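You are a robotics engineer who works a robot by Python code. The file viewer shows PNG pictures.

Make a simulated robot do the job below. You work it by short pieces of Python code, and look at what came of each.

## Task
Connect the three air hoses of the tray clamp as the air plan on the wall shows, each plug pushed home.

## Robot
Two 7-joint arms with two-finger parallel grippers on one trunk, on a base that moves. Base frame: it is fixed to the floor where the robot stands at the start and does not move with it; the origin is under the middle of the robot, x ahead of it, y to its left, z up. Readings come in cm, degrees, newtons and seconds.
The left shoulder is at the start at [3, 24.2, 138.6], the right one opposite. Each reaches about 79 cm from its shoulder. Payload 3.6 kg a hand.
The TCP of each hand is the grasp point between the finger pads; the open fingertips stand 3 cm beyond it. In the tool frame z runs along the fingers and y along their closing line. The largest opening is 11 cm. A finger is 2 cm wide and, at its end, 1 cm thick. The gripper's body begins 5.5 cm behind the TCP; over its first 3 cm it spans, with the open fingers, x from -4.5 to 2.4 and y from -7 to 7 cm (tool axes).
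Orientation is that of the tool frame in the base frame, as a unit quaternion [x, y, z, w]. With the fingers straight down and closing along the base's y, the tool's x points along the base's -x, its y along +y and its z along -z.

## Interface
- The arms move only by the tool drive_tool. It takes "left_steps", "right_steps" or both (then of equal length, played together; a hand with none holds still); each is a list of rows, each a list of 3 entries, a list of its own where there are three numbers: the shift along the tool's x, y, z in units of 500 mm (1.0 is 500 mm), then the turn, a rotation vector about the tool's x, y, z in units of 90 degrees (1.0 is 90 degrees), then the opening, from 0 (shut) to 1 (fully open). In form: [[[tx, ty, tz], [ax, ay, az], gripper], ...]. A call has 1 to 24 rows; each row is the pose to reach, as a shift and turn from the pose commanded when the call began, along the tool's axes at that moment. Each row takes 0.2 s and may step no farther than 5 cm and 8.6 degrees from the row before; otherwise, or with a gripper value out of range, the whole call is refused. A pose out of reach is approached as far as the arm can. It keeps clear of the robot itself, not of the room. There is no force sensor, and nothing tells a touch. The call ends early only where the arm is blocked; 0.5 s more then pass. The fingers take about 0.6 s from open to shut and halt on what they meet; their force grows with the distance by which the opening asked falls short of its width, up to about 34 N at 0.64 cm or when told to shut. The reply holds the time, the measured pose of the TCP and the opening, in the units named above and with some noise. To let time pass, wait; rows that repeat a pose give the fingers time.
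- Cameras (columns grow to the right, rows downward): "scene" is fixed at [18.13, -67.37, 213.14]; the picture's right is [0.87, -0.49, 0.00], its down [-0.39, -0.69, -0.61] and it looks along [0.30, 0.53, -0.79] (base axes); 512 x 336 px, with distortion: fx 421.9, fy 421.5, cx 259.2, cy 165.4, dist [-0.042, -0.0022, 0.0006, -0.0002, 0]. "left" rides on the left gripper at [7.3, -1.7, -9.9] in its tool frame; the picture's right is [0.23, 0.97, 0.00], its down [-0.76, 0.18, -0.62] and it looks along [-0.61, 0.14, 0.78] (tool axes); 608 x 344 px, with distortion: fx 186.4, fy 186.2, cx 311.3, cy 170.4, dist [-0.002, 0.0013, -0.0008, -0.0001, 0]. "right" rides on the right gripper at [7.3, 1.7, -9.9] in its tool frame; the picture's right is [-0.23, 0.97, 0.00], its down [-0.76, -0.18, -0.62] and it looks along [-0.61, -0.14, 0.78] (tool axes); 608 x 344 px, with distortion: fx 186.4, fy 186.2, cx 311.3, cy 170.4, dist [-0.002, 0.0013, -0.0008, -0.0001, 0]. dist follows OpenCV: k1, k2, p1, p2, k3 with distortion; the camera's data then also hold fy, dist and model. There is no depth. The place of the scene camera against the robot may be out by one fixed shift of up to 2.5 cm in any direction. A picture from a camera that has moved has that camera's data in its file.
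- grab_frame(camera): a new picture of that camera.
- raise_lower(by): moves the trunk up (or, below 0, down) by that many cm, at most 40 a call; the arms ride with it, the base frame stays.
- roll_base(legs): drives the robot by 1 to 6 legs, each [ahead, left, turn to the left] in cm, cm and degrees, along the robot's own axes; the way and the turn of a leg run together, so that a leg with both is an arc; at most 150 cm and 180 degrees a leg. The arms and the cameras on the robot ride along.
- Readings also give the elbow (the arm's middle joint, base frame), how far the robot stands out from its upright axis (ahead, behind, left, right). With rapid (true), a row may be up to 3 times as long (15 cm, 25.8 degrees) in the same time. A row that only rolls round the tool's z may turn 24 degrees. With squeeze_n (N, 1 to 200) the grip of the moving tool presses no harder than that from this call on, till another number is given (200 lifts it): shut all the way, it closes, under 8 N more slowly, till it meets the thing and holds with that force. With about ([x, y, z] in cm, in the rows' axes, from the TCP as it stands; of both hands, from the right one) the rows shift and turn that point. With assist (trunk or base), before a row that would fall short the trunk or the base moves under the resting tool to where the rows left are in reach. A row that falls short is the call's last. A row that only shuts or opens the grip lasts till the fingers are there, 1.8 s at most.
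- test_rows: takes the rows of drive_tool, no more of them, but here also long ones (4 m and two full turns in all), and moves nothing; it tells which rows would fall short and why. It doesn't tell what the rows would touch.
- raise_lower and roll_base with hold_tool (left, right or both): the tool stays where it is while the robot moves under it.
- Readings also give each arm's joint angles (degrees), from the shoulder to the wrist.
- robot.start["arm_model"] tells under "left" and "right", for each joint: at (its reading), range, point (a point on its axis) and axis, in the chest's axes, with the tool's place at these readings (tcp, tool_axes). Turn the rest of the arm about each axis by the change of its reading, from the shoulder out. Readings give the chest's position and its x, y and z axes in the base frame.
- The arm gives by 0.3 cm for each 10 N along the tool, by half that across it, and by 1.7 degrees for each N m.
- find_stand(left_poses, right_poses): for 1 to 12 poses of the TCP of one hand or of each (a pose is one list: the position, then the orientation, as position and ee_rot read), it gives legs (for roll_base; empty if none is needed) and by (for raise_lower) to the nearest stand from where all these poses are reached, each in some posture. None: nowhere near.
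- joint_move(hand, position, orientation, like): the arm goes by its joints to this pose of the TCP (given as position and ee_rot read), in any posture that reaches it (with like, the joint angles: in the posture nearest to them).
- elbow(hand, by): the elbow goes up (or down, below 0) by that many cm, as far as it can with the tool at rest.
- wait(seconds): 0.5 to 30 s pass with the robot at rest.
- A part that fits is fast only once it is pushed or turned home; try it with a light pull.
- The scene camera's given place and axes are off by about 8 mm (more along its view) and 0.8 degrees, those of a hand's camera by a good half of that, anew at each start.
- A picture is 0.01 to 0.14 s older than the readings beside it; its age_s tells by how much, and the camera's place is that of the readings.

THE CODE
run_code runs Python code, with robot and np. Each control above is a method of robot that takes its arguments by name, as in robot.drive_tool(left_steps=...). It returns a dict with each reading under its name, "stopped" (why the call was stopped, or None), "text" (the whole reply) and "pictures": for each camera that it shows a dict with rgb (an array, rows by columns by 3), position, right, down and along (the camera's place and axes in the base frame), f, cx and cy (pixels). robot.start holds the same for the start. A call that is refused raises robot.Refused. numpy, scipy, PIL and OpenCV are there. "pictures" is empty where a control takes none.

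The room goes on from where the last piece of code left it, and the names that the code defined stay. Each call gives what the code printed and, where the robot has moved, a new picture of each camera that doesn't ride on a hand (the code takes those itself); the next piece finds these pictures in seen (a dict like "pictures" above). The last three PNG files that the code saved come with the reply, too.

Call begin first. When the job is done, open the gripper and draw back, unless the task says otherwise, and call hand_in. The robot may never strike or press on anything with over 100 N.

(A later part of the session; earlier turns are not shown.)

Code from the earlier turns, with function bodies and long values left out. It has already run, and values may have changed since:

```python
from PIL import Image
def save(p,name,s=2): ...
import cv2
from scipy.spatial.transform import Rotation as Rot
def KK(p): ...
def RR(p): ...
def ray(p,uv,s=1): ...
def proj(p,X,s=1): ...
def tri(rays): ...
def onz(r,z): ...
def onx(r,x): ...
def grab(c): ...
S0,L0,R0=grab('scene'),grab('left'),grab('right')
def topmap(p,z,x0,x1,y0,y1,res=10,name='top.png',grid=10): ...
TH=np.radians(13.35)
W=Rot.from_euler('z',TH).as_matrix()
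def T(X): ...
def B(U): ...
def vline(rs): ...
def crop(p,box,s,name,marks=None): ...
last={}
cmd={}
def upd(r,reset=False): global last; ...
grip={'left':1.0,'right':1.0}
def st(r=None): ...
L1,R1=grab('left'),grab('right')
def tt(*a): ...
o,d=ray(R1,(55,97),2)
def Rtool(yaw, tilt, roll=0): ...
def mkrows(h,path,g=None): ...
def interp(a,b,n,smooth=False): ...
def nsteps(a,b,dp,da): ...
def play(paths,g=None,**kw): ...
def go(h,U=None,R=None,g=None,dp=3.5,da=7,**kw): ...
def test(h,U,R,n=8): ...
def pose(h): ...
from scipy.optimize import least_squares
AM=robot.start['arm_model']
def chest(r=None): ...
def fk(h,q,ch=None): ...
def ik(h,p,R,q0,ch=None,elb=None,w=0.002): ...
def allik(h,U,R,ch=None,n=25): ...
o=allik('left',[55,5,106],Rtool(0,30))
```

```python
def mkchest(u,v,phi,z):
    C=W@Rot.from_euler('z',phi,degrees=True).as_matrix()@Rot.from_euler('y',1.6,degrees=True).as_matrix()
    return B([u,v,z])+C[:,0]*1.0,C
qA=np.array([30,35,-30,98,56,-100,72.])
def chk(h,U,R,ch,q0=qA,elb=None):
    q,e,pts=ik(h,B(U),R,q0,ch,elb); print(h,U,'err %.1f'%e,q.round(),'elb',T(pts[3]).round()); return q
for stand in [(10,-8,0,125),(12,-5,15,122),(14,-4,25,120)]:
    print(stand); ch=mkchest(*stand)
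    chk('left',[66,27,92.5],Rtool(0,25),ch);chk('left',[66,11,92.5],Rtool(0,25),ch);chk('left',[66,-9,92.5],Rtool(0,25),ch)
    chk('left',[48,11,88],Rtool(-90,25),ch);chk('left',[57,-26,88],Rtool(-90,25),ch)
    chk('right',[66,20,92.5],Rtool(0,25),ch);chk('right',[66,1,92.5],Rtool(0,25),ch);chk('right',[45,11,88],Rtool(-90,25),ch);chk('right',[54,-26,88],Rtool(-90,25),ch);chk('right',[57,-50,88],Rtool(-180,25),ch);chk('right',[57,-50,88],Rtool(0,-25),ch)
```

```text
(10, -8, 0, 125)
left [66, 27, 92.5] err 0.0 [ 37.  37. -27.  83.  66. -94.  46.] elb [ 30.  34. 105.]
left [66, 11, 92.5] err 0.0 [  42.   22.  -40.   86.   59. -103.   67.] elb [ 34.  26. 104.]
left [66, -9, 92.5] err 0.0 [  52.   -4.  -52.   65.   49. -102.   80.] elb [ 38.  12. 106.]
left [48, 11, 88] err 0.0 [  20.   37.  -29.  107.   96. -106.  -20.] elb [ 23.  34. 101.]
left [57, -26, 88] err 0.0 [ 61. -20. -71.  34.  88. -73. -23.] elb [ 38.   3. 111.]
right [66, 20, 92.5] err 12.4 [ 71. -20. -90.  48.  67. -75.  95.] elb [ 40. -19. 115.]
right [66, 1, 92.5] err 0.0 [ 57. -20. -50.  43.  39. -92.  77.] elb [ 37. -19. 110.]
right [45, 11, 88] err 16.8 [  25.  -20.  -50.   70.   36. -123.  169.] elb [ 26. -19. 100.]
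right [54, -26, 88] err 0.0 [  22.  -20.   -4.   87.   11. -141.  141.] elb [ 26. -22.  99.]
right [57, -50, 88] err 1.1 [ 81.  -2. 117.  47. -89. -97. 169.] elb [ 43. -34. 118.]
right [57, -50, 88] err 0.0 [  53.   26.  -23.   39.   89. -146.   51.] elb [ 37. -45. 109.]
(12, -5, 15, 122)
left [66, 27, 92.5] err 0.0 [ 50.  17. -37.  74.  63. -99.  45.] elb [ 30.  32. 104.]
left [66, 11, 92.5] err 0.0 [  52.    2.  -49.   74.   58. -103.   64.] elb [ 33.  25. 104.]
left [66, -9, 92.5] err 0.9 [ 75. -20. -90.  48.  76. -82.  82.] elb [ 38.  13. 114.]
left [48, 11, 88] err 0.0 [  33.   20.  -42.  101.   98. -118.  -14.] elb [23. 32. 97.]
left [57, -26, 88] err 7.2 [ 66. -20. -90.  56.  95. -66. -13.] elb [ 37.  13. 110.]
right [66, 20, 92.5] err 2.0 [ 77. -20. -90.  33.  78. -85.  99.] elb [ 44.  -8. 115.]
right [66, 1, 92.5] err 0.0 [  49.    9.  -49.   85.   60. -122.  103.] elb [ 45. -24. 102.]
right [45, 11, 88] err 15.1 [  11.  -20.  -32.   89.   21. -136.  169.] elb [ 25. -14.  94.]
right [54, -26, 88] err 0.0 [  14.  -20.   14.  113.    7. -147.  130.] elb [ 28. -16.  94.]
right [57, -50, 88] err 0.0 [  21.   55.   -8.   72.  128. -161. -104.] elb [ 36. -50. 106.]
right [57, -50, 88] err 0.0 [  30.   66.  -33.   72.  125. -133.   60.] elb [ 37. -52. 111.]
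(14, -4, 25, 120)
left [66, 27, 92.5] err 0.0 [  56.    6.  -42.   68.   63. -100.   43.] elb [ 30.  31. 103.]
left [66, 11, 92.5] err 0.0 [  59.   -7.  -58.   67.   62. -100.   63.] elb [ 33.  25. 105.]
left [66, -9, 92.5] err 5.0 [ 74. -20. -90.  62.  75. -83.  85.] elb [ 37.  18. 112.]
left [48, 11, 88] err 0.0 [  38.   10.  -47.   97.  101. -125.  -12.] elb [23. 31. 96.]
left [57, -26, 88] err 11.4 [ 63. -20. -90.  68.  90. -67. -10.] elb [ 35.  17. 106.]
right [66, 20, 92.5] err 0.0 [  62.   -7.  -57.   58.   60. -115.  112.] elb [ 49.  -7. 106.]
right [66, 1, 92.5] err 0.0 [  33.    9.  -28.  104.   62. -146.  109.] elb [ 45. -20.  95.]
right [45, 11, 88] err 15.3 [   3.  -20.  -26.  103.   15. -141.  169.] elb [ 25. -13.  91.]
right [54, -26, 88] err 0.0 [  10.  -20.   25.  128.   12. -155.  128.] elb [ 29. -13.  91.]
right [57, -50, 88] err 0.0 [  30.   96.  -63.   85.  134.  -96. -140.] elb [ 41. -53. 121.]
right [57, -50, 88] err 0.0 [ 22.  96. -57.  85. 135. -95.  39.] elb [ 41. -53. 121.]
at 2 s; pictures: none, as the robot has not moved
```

```python
def sweep(h,q1,n=10):
    q0=np.array(last[h+'_joint angles'])
    for s in np.linspace(0,1,n+1):
        p,R,pts=fk(h,q0+(q1-q0)*s);print('  tcp',T(p).round(),'wrist',T(pts[5]).round(),'elb',T(pts[3]).round())
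ql=chk('left',[45,0,120],Rtool(0,40),None,elb=B([20,18,112]));sweep('left',ql)
qr=chk('right',[45,-45,120],Rtool(0,40),None,elb=B([18,-52,115]));sweep('right',qr)
```

```text
left [45, 0, 120] err 0.0 [  27.   24.  -20.  133.   74. -153.  104.] elb [ 22.  17. 114.]
  tcp [ 30.  -2. 119.] wrist [ 30.  -2. 138.] elb [ 31.  26. 137.]
  tcp [ 25. -10. 121.] wrist [ 29.  -3. 138.] elb [ 32.  25. 135.]
  tcp [ 21. -17. 127.] wrist [ 29.  -4. 138.] elb [ 32.  24. 132.]
  tcp [ 20. -21. 136.] wrist [ 29.  -5. 138.] elb [ 32.  23. 130.]
  tcp [ 24. -22. 145.] wrist [ 29.  -5. 138.] elb [ 32.  22. 127.]
  tcp [ 32. -20. 149.] wrist [ 30.  -5. 138.] elb [ 31.  21. 125.]
  tcp [ 41. -17. 147.] wrist [ 30.  -4. 138.] elb [ 30.  20. 123.]
  tcp [ 47. -13. 141.] wrist [ 31.  -4. 138.] elb [ 28.  19. 120.]
  tcp [ 49.  -9. 132.] wrist [ 31.  -3. 137.] elb [ 27.  18. 118.]
  tcp [ 47.  -4. 125.] wrist [ 32.  -2. 136.] elb [ 25.  18. 116.]
  tcp [ 45.   0. 120.] wrist [ 33.  -0. 135.] elb [ 22.  17. 114.]
right [45, -45, 120] err 0.0 [  40.   22.  -23.  109.   66. -115.   57.] elb [ 11. -53. 117.]
  tcp [ 22. -74. 117.] wrist [ 22. -74. 136.] elb [ 22. -46. 127.]
  tcp [ 16. -80. 123.] wrist [ 23. -73. 139.] elb [ 21. -47. 126.]
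  tcp [ 12. -84. 133.] wrist [ 23. -71. 142.] elb [ 20. -48. 125.]
  tcp [ 14. -85. 145.] wrist [ 25. -69. 144.] elb [ 19. -49. 124.]
  tcp [ 20. -81. 156.] wrist [ 26. -66. 145.] elb [ 18. -50. 123.]
  tcp [ 30. -73. 162.] wrist [ 28. -63. 146.] elb [ 17. -50. 122.]
  tcp [ 39. -63. 161.] wrist [ 30. -60. 145.] elb [ 16. -51. 121.]
  tcp [ 47. -54. 154.] wrist [ 31. -56. 144.] elb [ 15. -51. 120.]
  tcp [ 50. -47. 142.] wrist [ 32. -52. 141.] elb [ 14. -52. 119.]
  tcp [ 49. -44. 130.] wrist [ 33. -49. 138.] elb [ 13. -52. 118.]
  tcp [ 45. -45. 120.] wrist [ 33. -45. 135.] elb [ 11. -53. 117.]
at 2 s; pictures: none, as the robot has not moved
```

```python
def jm(h,U,R,like):
    try:
        r=upd(robot.joint_move(hand=h,position=list(map(float,B(U))),orientation=list(map(float,Rot.from_matrix(R).as_quat())),like=list(map(float,like))))
    except robot.Refused as e:
        print('refused',e); return None
    if r['stopped']: print(r['stopped']); upd(r,True)
    else: cmd[h]=[B(U),R]
    return r
jm('right',[45,-48,118],Rtool(0,35),qr); st()
jm('left',[47,0,116],Rtool(0,35),ql); st()
save(grab('left'),'left.png');save(grab('right'),'right.png')
```

```text
t 7.7 stopped None base [-0.07, -14.1, -0.1] chest [0.97, -14.2, 138.54]
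left T [ 29.88  -2.48 119.23] z [ 0.  0. -1.] x [-0.97  0.23  0.  ] w 10.99 elb [ 31.44  26.31 136.32] [85.8, 51.9, -84.4, 137.8, -129.3, 114.2, -131.9]
right T [ 44.86 -48.   117.86] z [ 0.57  0.   -0.82] x [-0.82 -0.   -0.57] w 10.99 elb [ 10.06 -57.95 120.5 ] [44.9, 33.0, -32.3, 103.9, 73.3, -107.2, 57.7]
t 12.8 stopped None base [-0.07, -14.1, -0.1] chest [0.99, -14.19, 138.55]
left T [ 47.08   0.05 115.92] z [ 0.58 -0.   -0.82] x [-0.82 -0.   -0.58] w 10.99 elb [ 24.5   23.24 118.44] [34.3, 39.1, -34.5, 125.3, 72.0, -130.0, 104.0]
right T [ 44.89 -47.98 117.86] z [ 0.57  0.   -0.82] x [-0.82 -0.   -0.57] w 10.99 elb [ 10.06 -57.95 120.5 ] [44.9, 33.0, -32.3, 103.9, 73.3, -107.2, 57.7]
at 13 s; pictures: scene, left.png, right.png
```

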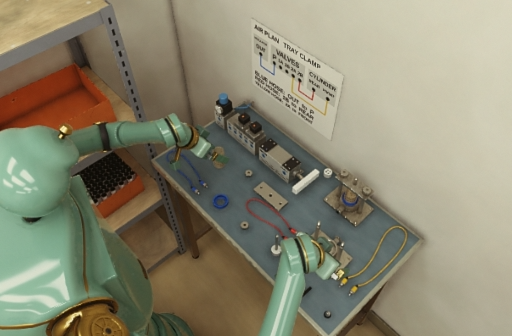

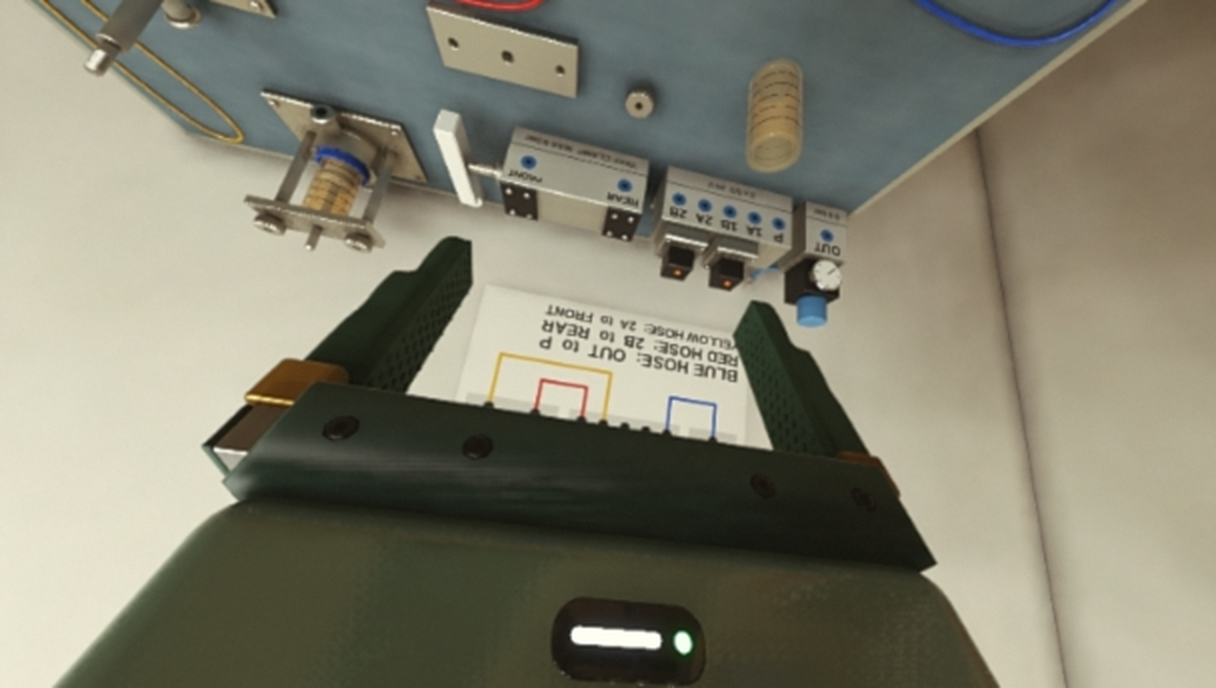

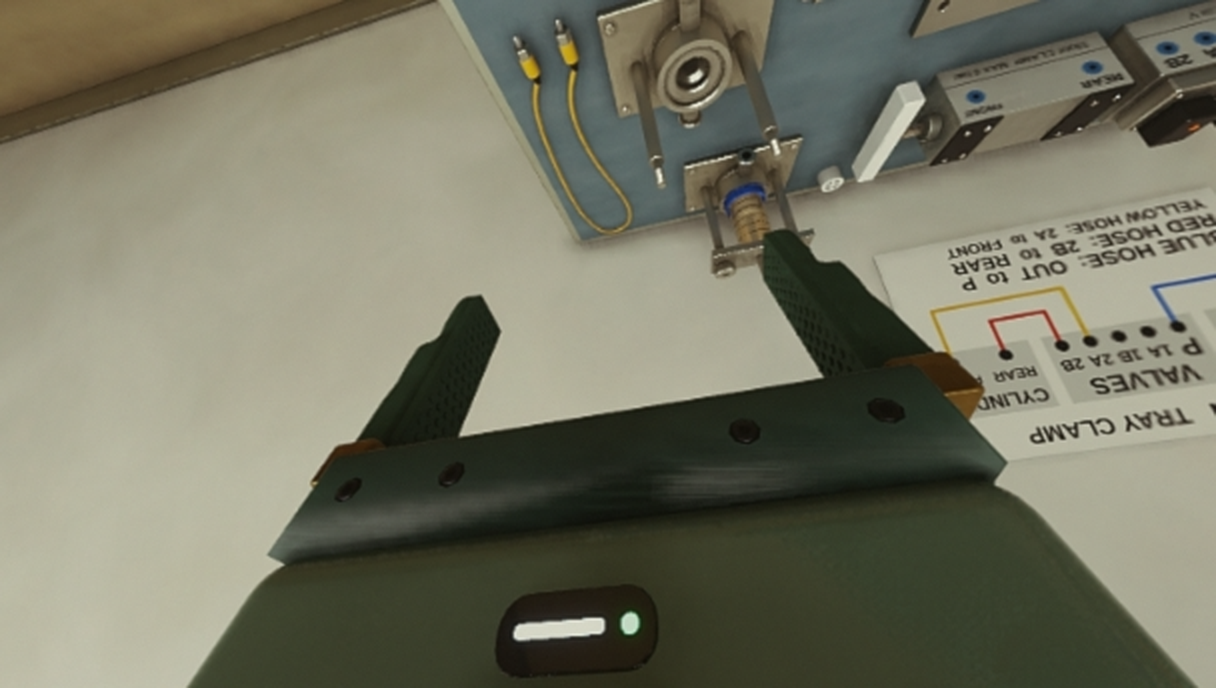

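```python
def basepose():
    x,y,a=last['robot x, y, heading']; return T([x,y,0])[:2],a-np.degrees(TH)
def roll_to(u,v,phi,hold=None):
    (u0,v0),p0=basepose()
    kw={} if hold is None else dict(hold_tool=hold)
    d=Rot.from_euler('z',-p0,degrees=True).apply([u-u0,v-v0,0]); a=np.radians(phi-p0)
    if abs(a)>1e-3:
        M=np.array([[np.sin(a),-(1-np.cos(a))],[1-np.cos(a),np.sin(a)]])/a; d=np.linalg.solve(M,d[:2])
    r=upd(robot.roll_base(legs=[[float(d[0]),float(d[1]),float(phi-p0)]],**kw),True); print('base',basepose(),r['stopped']); return r
go('left',[50,-5,114],Rtool(-10,30)); st()
upd(robot.elbow(hand='left',by=-5)); st()
```

```text
t 13.7 stopped None base [-0.07, -14.1, -0.1] chest [0.97, -14.19, 138.55]
left T [ 50.04  -5.01 113.94] z [ 0.49 -0.09 -0.87] x [-0.85  0.15 -0.5 ] w 10.99 elb [ 26.91  19.26 118.54] [40.1, 31.8, -38.0, 112.3, 71.4, -122.4, 88.7]
right T [ 44.87 -47.98 117.86] z [ 0.57  0.   -0.82] x [-0.82 -0.   -0.57] w 10.99 elb [ 10.06 -57.95 120.5 ] [44.9, 33.0, -32.3, 103.9, 73.3, -107.2, 57.7]
t 14.8 stopped None base [-0.07, -14.1, -0.1] chest [1.06, -14.01, 138.68]
left T [ 49.99  -4.95 113.95] z [ 0.49 -0.09 -0.87] x [-0.85  0.15 -0.5 ] w 10.99 elb [ 23.62  12.34 113.68] [30.3, 16.1, -20.4, 112.1, 62.8, -133.4, 77.1]
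right T [ 44.88 -47.97 117.85] z [ 0.57  0.   -0.82] x [-0.82 -0.   -0.57] w 10.99 elb [ 10.03 -58.11 120.23] [44.7, 33.0, -32.3, 103.8, 73.0, -106.9, 57.4]
at 15 s; pictures: scene
```

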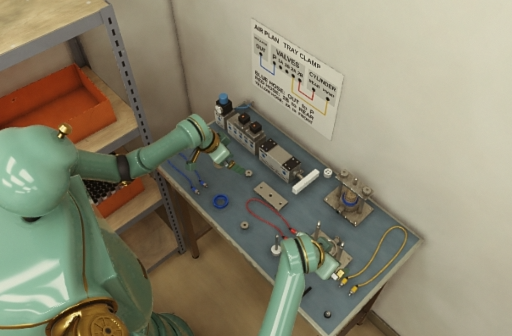

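```python
roll_to(8,-13,0); st()
save(grab('left'),'left.png');save(grab('right'),'right.png')
```

```text
base (array([  8.18, -13.04]), np.float64(-0.25)) None
t 17.1 stopped None base [10.97, -10.8, 13.1] chest [12.04, -10.34, 138.74]
left T [ 58.18   7.88 113.96] z [ 0.5   0.03 -0.86] x [-0.86 -0.05 -0.5 ] w 10.99 elb [ 28.22  19.12 113.48] [30.4, 16.1, -20.5, 112.1, 62.7, -133.4, 77.2]
right T [ 63.22 -35.12 117.91] z [ 0.55  0.14 -0.82] x [-0.8  -0.19 -0.57] w 10.99 elb [ 31.86 -52.72 120.59] [44.7, 33.0, -32.3, 103.8, 73.0, -106.9, 57.5]
at 17 s; pictures: scene, left.png, right.png
```

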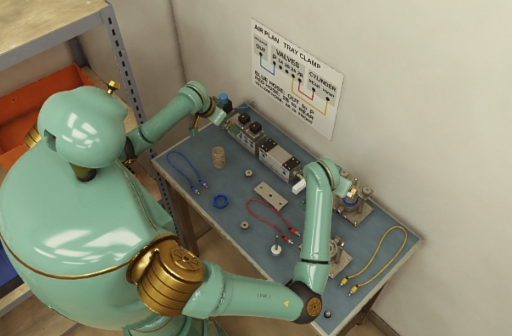

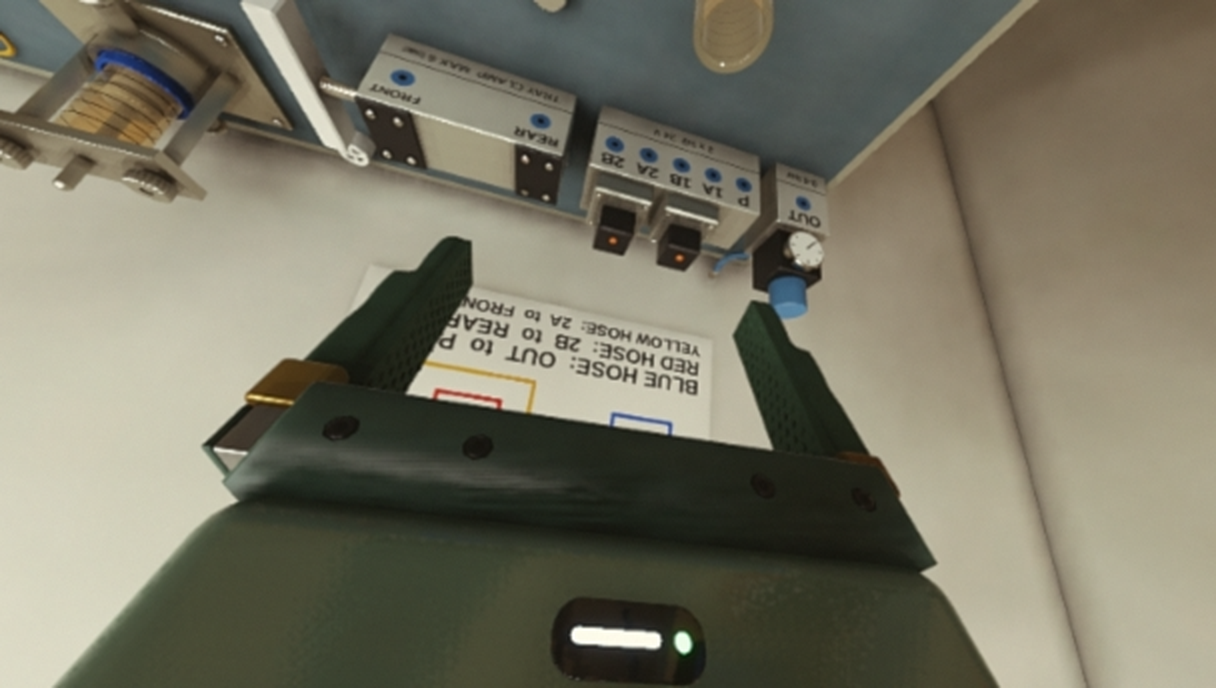

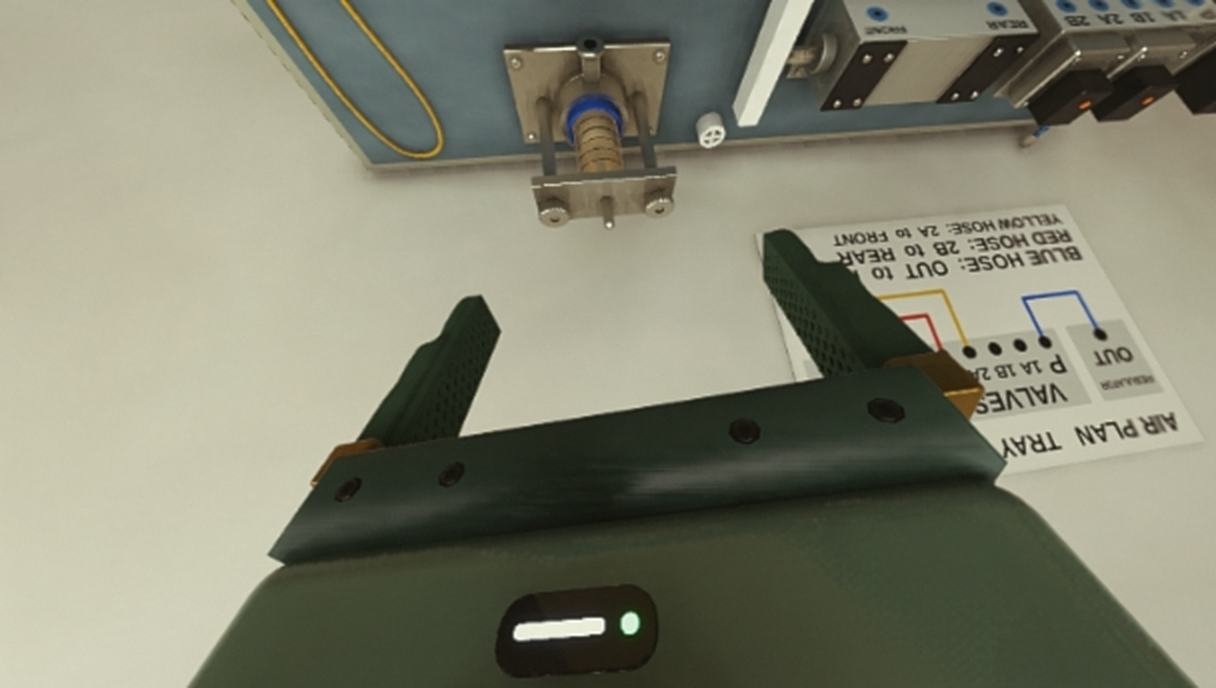

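```python
go('right',[52,-42,116],Rtool(0,25))
upd(robot.raise_lower(by=-10,hold_tool='both'),True); st(); print(last['stands out'],last['chest axes'])
def shot(h):
    r=upd(robot.grab_frame(camera=h)); p=dict(r['pictures'][h])
    if h!='scene':
        p['hand']=h
        for k in('left','right'): p[k+'_tcp']=(np.array(last[k+'_position'],float),Rot.from_quat(last[k+'_ee_rot']).as_matrix())
        p['tcp']=p[h+'_tcp']
    return p
go('left',[58,3,101],Rtool(0,20)); st()
p=shot('left'); save(p,'left.png')
print(robot.grab_frame(camera='left')['text'])
```

```text
t 20.3 stopped None base [10.96, -10.81, 13.1] chest [13.51, -10.21, 128.82]
left T [ 58.03   7.8  114.08] z [ 0.5   0.03 -0.86] x [-0.86 -0.05 -0.5 ] w 10.99 elb [ 35.26  23.04 110.39] [49.7, 25.2, -27.7, 118.1, 105.4, -163.6, 115.9]
right T [ 52.02 -41.94 116.07] z [ 0.43  0.   -0.9 ] x [-0.9   0.   -0.43] w 10.99 elb [ 29.   -62.4  119.48] [56.4, 57.0, -34.4, 127.7, 113.4, -132.7, 100.5]
[52.5, 30.8, 43.4, 57.1] [[0.9703, 0.2309, -0.0724], [-0.2315, 0.9728, 0.0], [0.0704, 0.0168, 0.9974]]
t 21.8 stopped None base [10.96, -10.81, 13.1] chest [13.67, -10.12, 128.67]
left T [ 57.96   3.14 100.87] z [ 0.34 -0.   -0.94] x [-0.94  0.   -0.34] w 10.99 elb [ 31.96  20.86 106.09] [40.4, 20.8, -36.0, 106.5, 77.6, -134.7, 90.9]
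right T [ 52.04 -41.94 116.01] z [ 0.43  0.   -0.9 ] x [-0.9   0.   -0.43] w 10.99 elb [ 29.   -62.4  119.48] [56.6, 57.0, -34.5, 127.7, 113.6, -132.8, 100.7]
taken
at 22 s; pictures: scene, left.png
```

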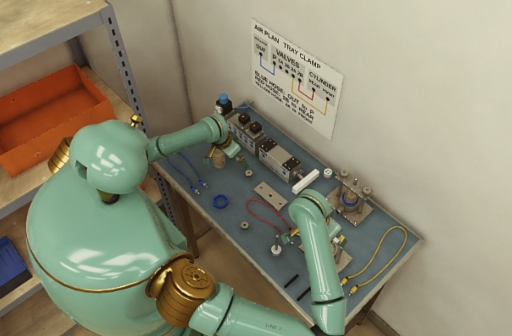

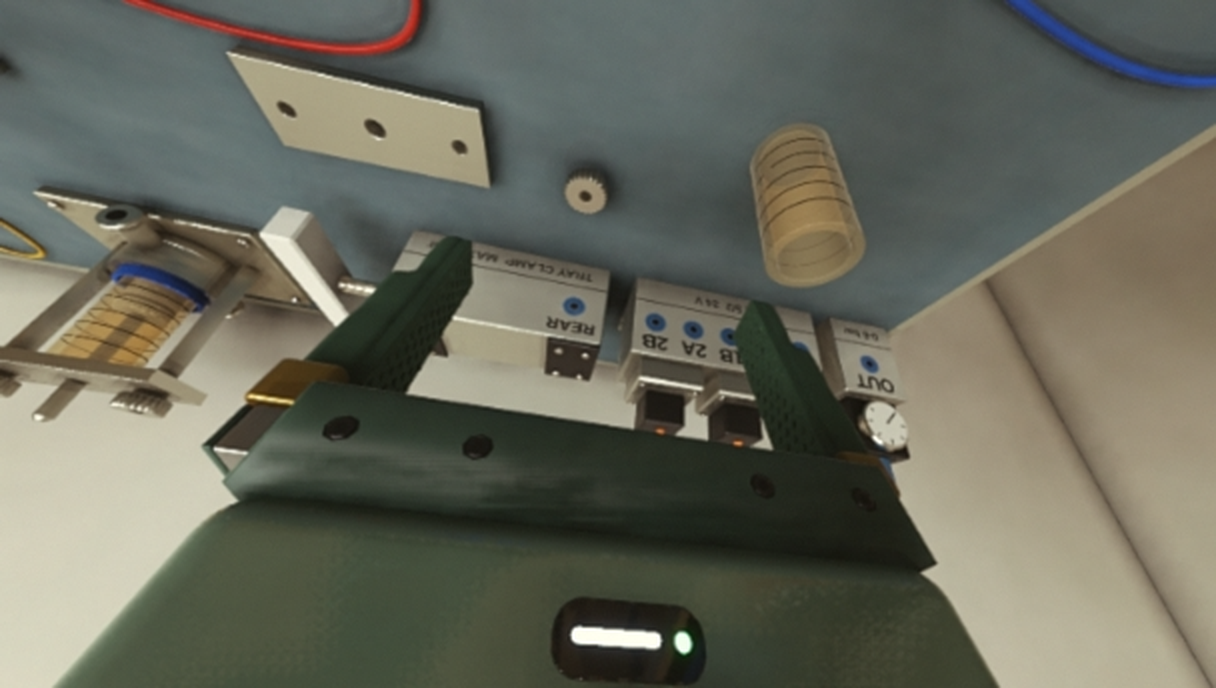

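```python
for i in range(4):
    p=grab('left'); print(p['position'],np.round(p['along']*100,2),p['age_s'])
def settle(t=0.5): return upd(robot.wait(seconds=t))
calL=[]
poses=[([60,10,103],Rtool(0,30)),([61,20,103],Rtool(0,35)),([61,22,103],Rtool(-25,30)),([62,12,102],Rtool(25,35)),([62,-2,99],Rtool(30,35)),([64,-4,95],Rtool(0,35)),([64,3,95],Rtool(-5,35)),([62,-5,99],Rtool(-25,35)),([58,0,104],Rtool(0,40,25)),([58,8,104],Rtool(0,40,-25))]
for U,R in poses:
    r=go('left',U,R); settle(); 
    print(U,T(last['left_position']),T(last['left_elbow']),last['left_joint angles'])
    calL.append(shot('left'))
def sheet(ps,name,cols=3,s=1,rot=True):
    ims=[np.array(Image.fromarray(p['rgb'] if isinstance(p,dict) else p).resize((int(608*s),int(344*s)))) for p in ps]
    if rot: ims=[i[::-1,::-1] for i in ims]
    while len(ims)%cols: ims.append(ims[0]*0)
    Image.fromarray(np.vstack([np.hstack(ims[i:i+cols]) for i in range(0,len(ims),cols)])).save(name)
sheet(calL,'sheet.png')
```

```text
[ 46.1   12.42 107.65] [ 78.21  32.91 -52.91] 0.096
[ 46.1   12.42 107.65] [ 78.21  32.91 -52.91] 0.096
[ 46.1   12.42 107.65] [ 78.21  32.91 -52.91] 0.096
[ 46.1   12.42 107.65] [ 78.21  32.91 -52.91] 0.096
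[60, 10, 103] [ 59.93  10.13 102.91] [ 29.58  25.7  106.53] [36.6, 30.4, -29.1, 111.1, 68.6, -119.3, 75.7]
[61, 20, 103] [ 61.09  20.08 102.86] [ 25.89  31.29 108.31] [29.9, 42.0, -19.2, 108.7, 66.6, -100.7, 57.6]
STOPPED stopped in row 4 (left hand): the arm was blocked; the commanded pose is now the measured one
[61, 22, 103] [ 61.08  21.77 102.87] [ 25.68  33.66 110.62] [32.7, 47.0, -18.1, 100.4, 84.8, -96.8, 27.6]
[62, 12, 102] [ 61.89  11.99 102.  ] [ 30.8   22.9  105.56] [37.1, 24.7, -30.8, 106.0, 53.9, -125.6, 97.8]
[62, -2, 99] [61.71 -1.93 99.02] [ 32.86  11.4  104.32] [39.9, 3.8, -40.9, 92.2, 40.7, -130.7, 111.7]
[64, -4, 95] [63.82 -3.75 95.12] [ 34.16  17.79 106.43] [44.4, 16.1, -53.2, 90.6, 43.2, -97.0, 81.2]
[64, 3, 95] [64.    2.97 95.09] [ 32.4   23.82 107.36] [43.1, 28.2, -51.4, 95.9, 48.8, -88.4, 70.3]
[62, -5, 99] [61.81 -5.1  99.08] [ 34.58  21.86 108.62] [48.1, 24.3, -54.2, 99.9, 58.8, -90.0, 57.2]
[58, 0, 104] [ 57.99   0.07 103.9 ] [ 33.79  24.66 109.3 ] [47.9, 30.1, -55.5, 117.7, 58.0, -114.8, 73.2]
[58, 8, 104] [ 58.03   8.14 104.03] [ 28.27  28.55 107.64] [35.9, 37.1, -38.4, 121.5, 57.6, -109.4, 107.9]
at 41 s; pictures: scene, sheet.png
```

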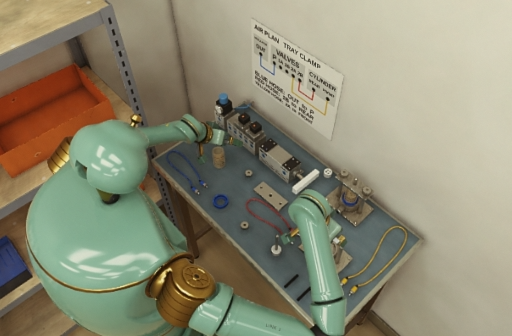

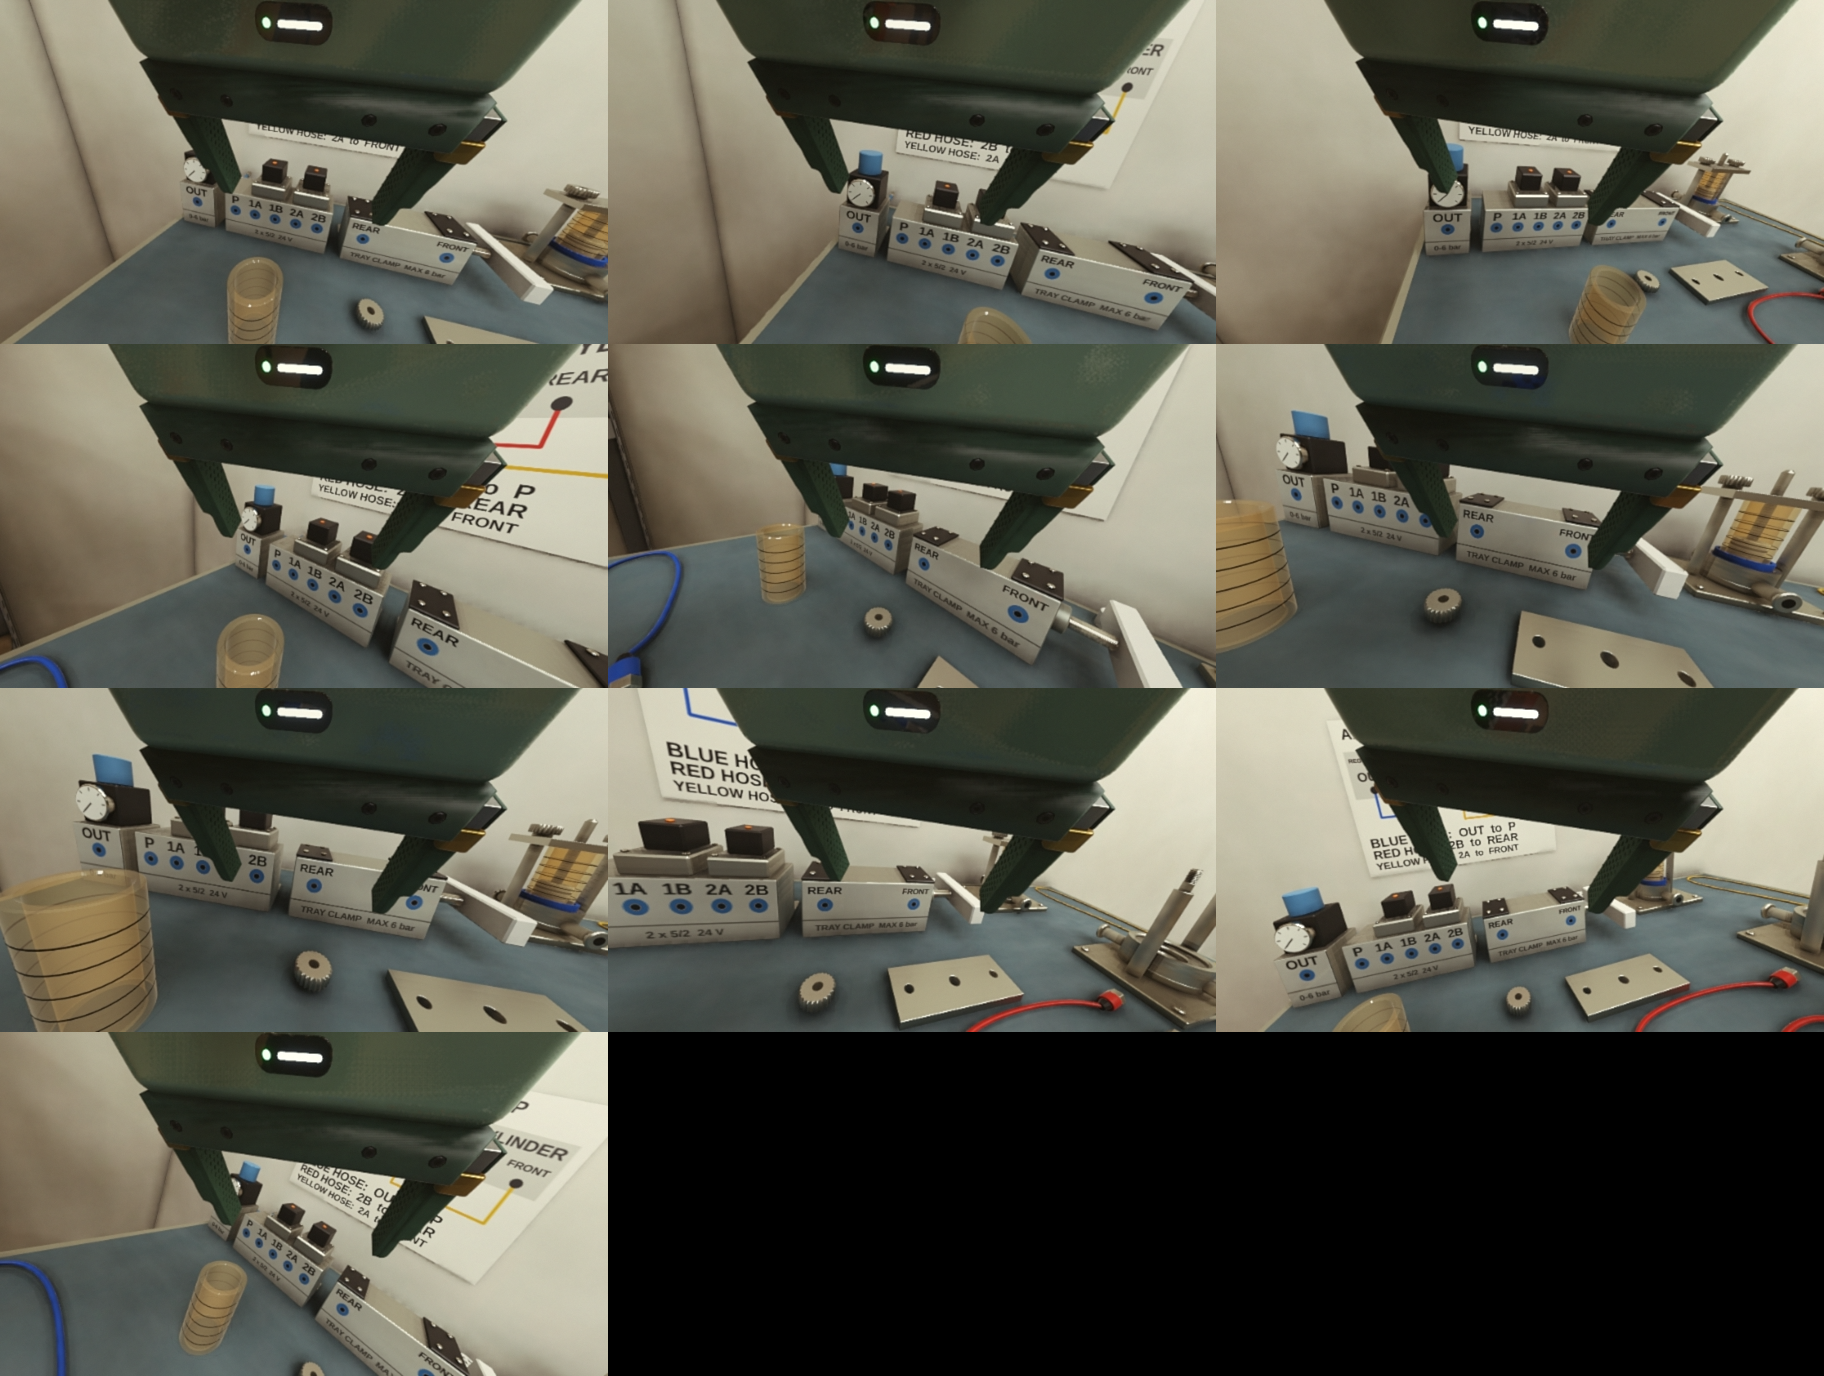

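```python
MNT={'left':None,'right':None}
def nominal(h):
    s=1 if h=='left' else -1
    p=robot.start  # from first frames
    P0={'left':L0,'right':R0}[h]
    t=np.array([7.3,-1.7*s,-9.9]); 
    Rt=Rot.from_quat(p[h+'_ee_rot']).as_matrix()
    return t,Rt.T@RR(P0),Rt.T@(P0['position']-np.array(p[h+'_position']))
print(nominal('left'),nominal('right'))
# mount from many frames
def mount_est(ps):
    Rs=[p['tcp'][1].T@RR(p) for p in ps]; ts=[p['tcp'][1].T@(p['position']-p['tcp'][0]) for p in ps]
    return np.array(ts),Rot.from_matrix(Rs)
ts,Rs=mount_est(calL); print(ts); m=Rs.mean(); print(np.degrees((m.inv()*Rs).as_rotvec())); print(np.round(m.as_matrix(),4).tolist())
PN=['OUT','P','1A','1B','2A','2B','REAR','FRONT']
PU={'OUT':[70.3,27,90.8],'P':[70.2,20.3,90.8],'1A':[70.2,17.2,90.8],'1B':[70.2,14.1,90.8],'2A':[70.2,11,90.8],'2B':[70.2,7.9,90.8],'REAR':[70.3,1.4,90.6],'FRONT':[70.3,-9.5,90.6]}
def blobs(p):
    a=p['rgb'].astype(float); b=(a[...,2]-a[...,0])/(a.sum(2)/3+20)
    m=((b>0.45)&(a[...,2]>60)).astype(np.uint8)
    n,lab,stt,cen=cv2.connectedComponentsWithStats(m)
    return [(cen[i],stt[i]) for i in range(1,n) if 8<stt[i,4]<700]
out=[]
for p in calL:
    a=p['rgb'].copy()
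    for c,s_ in blobs(p): cv2.drawMarker(a,tuple(int(round(x)) for x in c),(255,0,0),cv2.MARKER_CROSS,5,1)
    for uv in proj(p,B(np.array([PU[n] for n in PN]))): cv2.drawMarker(a,tuple(int(round(x)) for x in uv),(0,255,0),cv2.MARKER_CROSS,5,1)
    out.append(a)
sheet(out,'sheet.png')
crop(calL[6],(240,120,540,230),5,'a.png')
```

```text
(array([ 7.3, -1.7, -9.9]), array([[ 0.23, -0.76, -0.61],
       [ 0.97,  0.18,  0.14],
       [ 0.  , -0.62,  0.78]]), array([ 7.35, -1.82, -9.93])) (array([ 7.3,  1.7, -9.9]), array([[-0.23, -0.76, -0.61],
       [ 0.97, -0.18, -0.14],
       [ 0.  , -0.62,  0.78]]), array([ 7.15,  1.68, -9.88]))
[[ 7.24 -1.71 -9.86]
 [ 7.25 -1.84 -9.99]
 [ 7.49 -1.66 -9.94]
 [ 7.36 -1.64 -9.83]
 [ 7.14 -1.78 -9.85]
 [ 7.17 -1.82 -9.78]
 [ 7.43 -1.69 -9.83]
 [ 7.2  -1.67 -9.82]
 [ 7.42 -1.64 -9.85]
 [ 7.37 -1.75 -9.87]]
[[-0.05  0.03  0.06]
 [ 0.02 -0.03 -0.03]
 [ 0.06 -0.06  0.06]
 [-0.04  0.14 -0.14]
 [-0.07 -0.07  0.04]
 [ 0.14 -0.01  0.01]
 [-0.11  0.08 -0.01]
 [-0.04  0.18 -0.  ]
 [ 0.11 -0.25 -0.07]
 [-0.01 -0.01  0.08]]
[[0.2275, -0.7611, -0.6075], [0.9738, 0.1774, 0.1425], [-0.0007, -0.624, 0.7815]]
at 41 s; pictures: sheet.png, a.png
```

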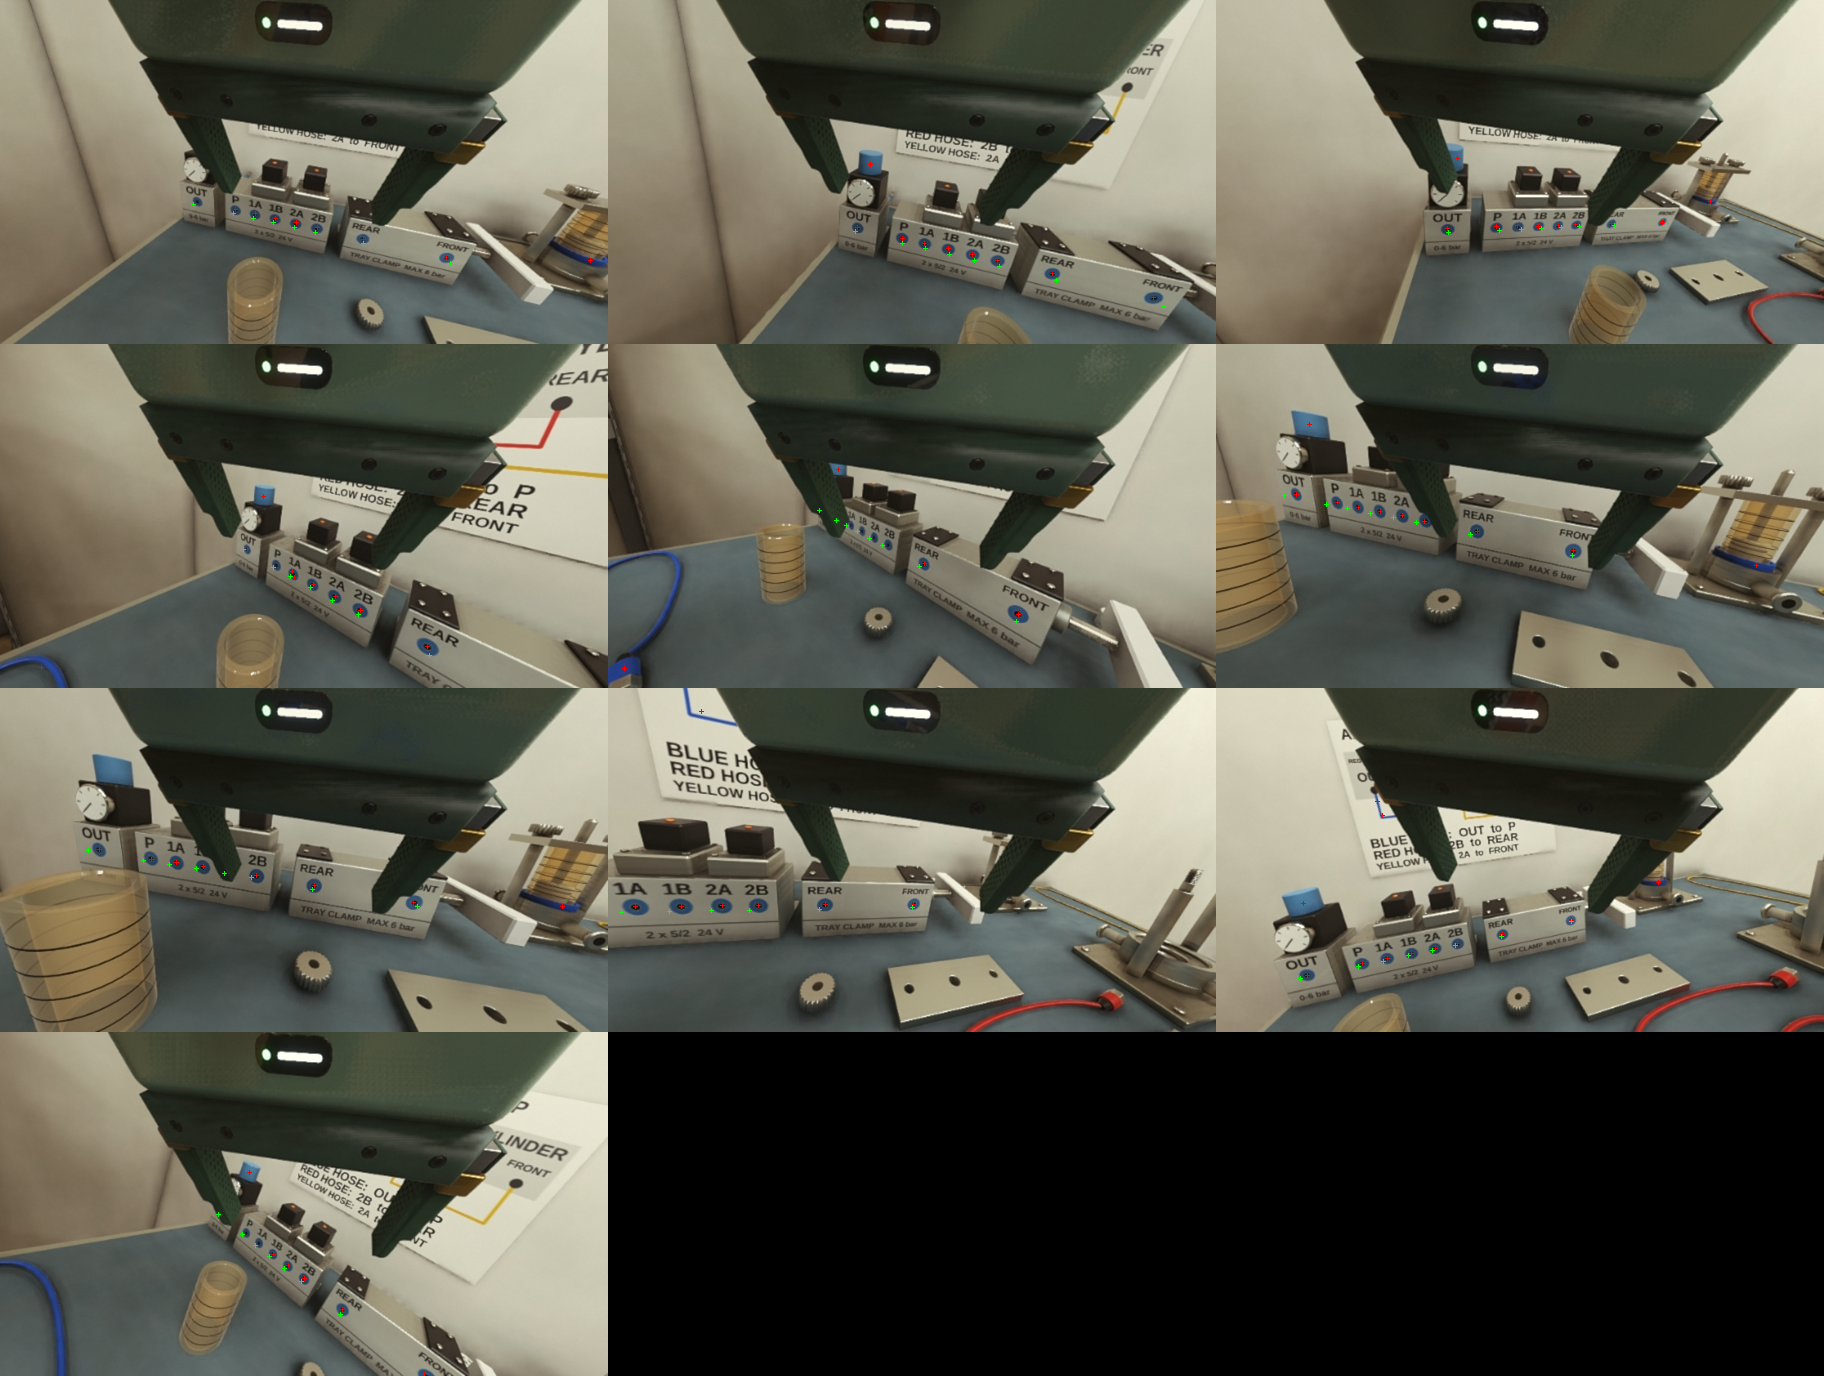

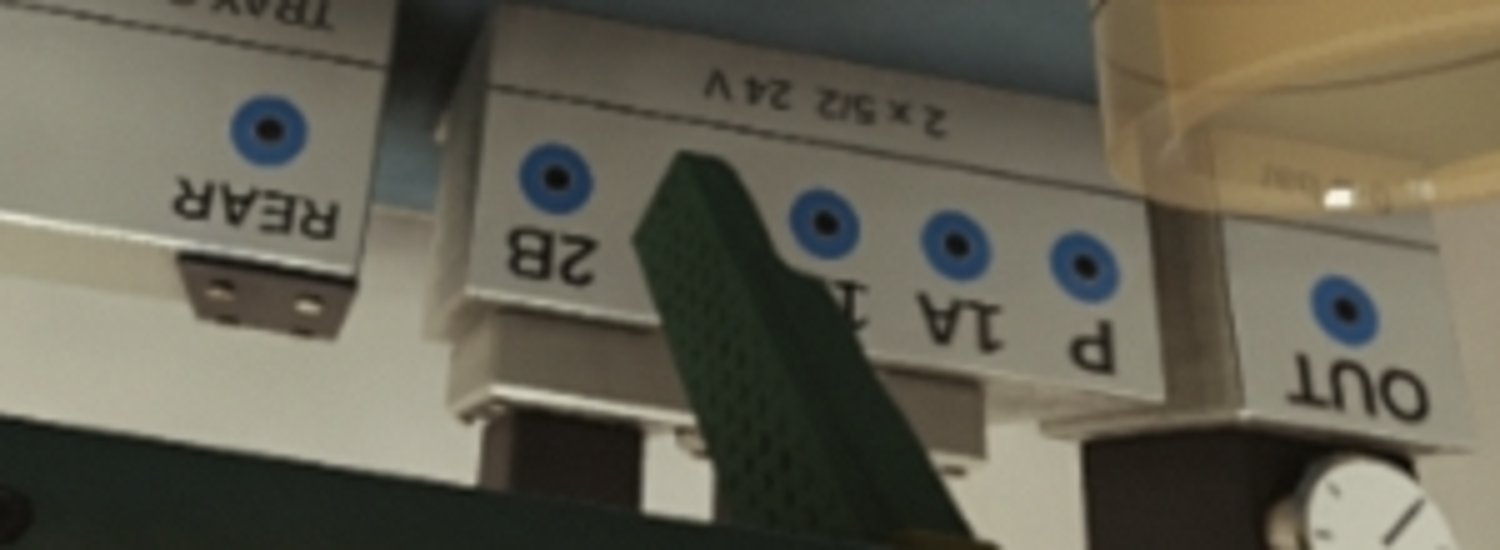

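```python
def pj(p,X):
    c=(np.asarray(X,float)-p['position'])@RR(p)
    xn=c[...,0]/c[...,2];yn=c[...,1]/c[...,2];k1,k2,p1,p2,k3=p['dist'];r2=xn**2+yn**2
    rad=1+k1*r2+k2*r2**2
    return np.stack([(xn*rad+2*p1*xn*yn+p2*(r2+2*xn**2))*p['f']+p['cx'],(yn*rad+p1*(r2+2*yn**2)+2*p2*xn*yn)*p['fy']+p['cy']],-1)
def warp(p,C,e1,e2,h1,h2,res):
    a=np.arange(-h1,h1+1e-6,1/res);b=np.arange(-h2,h2+1e-6,1/res);A,Bq=np.meshgrid(a,b)
    uv=pj(p,C+A[...,None]*e1+Bq[...,None]*e2).astype(np.float32)
    return cv2.remap(p['rgb'].astype(np.float32),uv[...,0],uv[...,1],cv2.INTER_CUBIC),A,Bq
eu,ev,ez=W[:,0],W[:,1],W[:,2]
def findport(p,U,search=1.2):
    res=25;C=B(U);uv=pj(p,C)
    if not(8<uv[0]<600 and 8<uv[1]<336): return None
    im,A,Bq=warp(p,C,-ev,-ez,search+1.05,search+1.05,res)
    g=np.arange(-26,27)/res;r=np.hypot(*np.meshgrid(g,g))
    t=np.zeros(r.shape+(3,),np.float32);t[:]=(125,122,108);t[r<0.85]=(45,85,130);t[r<0.33]=(25,25,25)
    t=cv2.GaussianBlur(t,(0,0),2.0)
    s=cv2.matchTemplate(im,t,cv2.TM_CCOEFF_NORMED);i,j=np.unravel_index(s.argmax(),s.shape)
    if not(0<i<s.shape[0]-1 and 0<j<s.shape[1]-1): return None
    di=0.5*(s[i-1,j]-s[i+1,j])/(s[i-1,j]-2*s[i,j]+s[i+1,j]);dj=0.5*(s[i,j-1]-s[i,j+1])/(s[i,j-1]-2*s[i,j]+s[i,j+1])
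    X=C-ev*(A[0,0]+(j+dj+26)/res)-ez*(Bq[0,0]+(i+di+26)/res)
    return pj(p,X),float(s.max()),T(X)
for n in PN: PU[n][0]=71.0; PU[n][2]=91.0
obsL=[]
for k,p in enumerate(calL):
    row=[]
    for n in PN:
        f=findport(p,PU[n]); row.append('%.2f'%(f[1] if f else 0))
        if f and f[1]>0.85: obsL.append((k,n,f[0]))
    print(k,row)
RM={'left':Rot.from_matrix([[0.2275,-0.7611,-0.6075],[0.9738,0.1774,0.1425],[-0.0007,-0.624,0.7815]]).as_matrix()}
RM['right']=np.diag([1,-1,1])@RM['left']@np.diag([-1,1,1])
TM={'left':np.array([7.3,-1.7,-9.9]),'right':np.array([7.3,1.7,-9.9])}
def corr(p,x,src='cam'):
    h=p['hand'];q=dict(p)
    if src=='cam': Rt=RR(p)@RM[h].T; pt=p['position']-Rt@TM[h]
    else: pt,Rt=p['tcp']
    Rc=Rt@cv2.Rodrigues(np.radians(np.array(x[3:6],float)))[0]@RM[h]
    q['position']=pt+Rt@(TM[h]+x[:3]);q['right'],q['down'],q['along']=Rc.T; q['tool']=(pt,Rt)
    if len(x)>6: q['f']=p['f']*(1+x[6]/100);q['fy']=p['fy']*(1+x[6]/100);q['cx']=p['cx']+x[7];q['cy']=p['cy']+x[8]
    return q
for src in('cam','tcp'):
  for nx in(6,9):
    def f(x):
        qs=[corr(p,x[:nx],src) for p in calL];P=x[nx:].reshape(-1,3)
        return np.concatenate([pj(qs[k],B(P[PN.index(n)]))-uv for k,n,uv in obsL])
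    s=least_squares(f,np.r_[np.zeros(nx),np.array([PU[n] for n in PN]).ravel()],loss='soft_l1')
    print(src,'rms',np.sqrt(np.mean(s.fun**2)),s.x[:nx]);print(s.x[nx:].reshape(-1,3).T)
```

```text
0 ['0.88', '0.89', '0.88', '0.89', '0.89', '0.89', '0.90', '0.91']
1 ['0.89', '0.90', '0.90', '0.90', '0.90', '0.91', '0.92', '0.92']
2 ['0.89', '0.89', '0.88', '0.89', '0.88', '0.88', '0.87', '0.86']
3 ['0.86', '0.88', '0.89', '0.89', '0.90', '0.91', '0.92', '0.00']
4 ['0.34', '0.00', '0.70', '0.86', '0.86', '0.88', '0.91', '0.92']
5 ['0.90', '0.90', '0.91', '0.90', '0.90', '0.50', '0.90', '0.92']
6 ['0.91', '0.91', '0.91', '0.90', '0.40', '0.90', '0.91', '0.71']
7 ['0.00', '0.00', '0.93', '0.92', '0.92', '0.92', '0.91', '0.90']
8 ['0.91', '0.91', '0.91', '0.90', '0.90', '0.90', '0.90', '0.89']
9 ['0.33', '0.87', '0.87', '0.88', '0.89', '0.89', '0.90', '0.00']
cam rms 0.4740837297385247 [ 0.79  0.35 -0.11  0.05 -0.92 -0.09]
[[70.95 70.98 70.99 70.98 70.99 71.   71.01 71.03]
 [27.56 20.97 17.78 14.56 11.35  8.17  1.57 -9.4 ]
 [90.47 90.45 90.43 90.44 90.44 90.42 90.42 90.43]]
cam rms 0.47347398844047256 [ 0.79  0.38 -0.11  0.05 -0.94 -0.1  -0.01  0.19  0.19]
[[70.95 70.97 70.98 70.98 70.99 71.   71.01 71.03]
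 [27.56 20.97 17.78 14.56 11.35  8.17  1.58 -9.39]
 [90.47 90.45 90.43 90.44 90.44 90.42 90.42 90.43]]
tcp rms 0.5266979223326199 [ 0.55  0.51 -0.41  0.84 -0.54  0.32]
[[71.14 71.05 71.07 70.99 70.94 70.94 70.77 70.65]
 [27.29 20.68 17.5  14.28 11.09  7.89  1.34 -9.58]
 [90.64 90.68 90.64 90.67 90.68 90.68 90.78 90.8 ]]
tcp rms 0.5102335770678265 [ 0.63  0.69 -0.57  0.9  -0.38  0.31  1.05  1.05  0.27]
[[71.2  71.1  71.07 71.02 70.98 70.98 70.8  70.66]
 [27.3  20.69 17.51 14.3  11.12  7.93  1.38 -9.53]
 [90.57 90.63 90.62 90.63 90.64 90.63 90.74 90.77]]
at 41 s; pictures: none, as the robot has not moved
```

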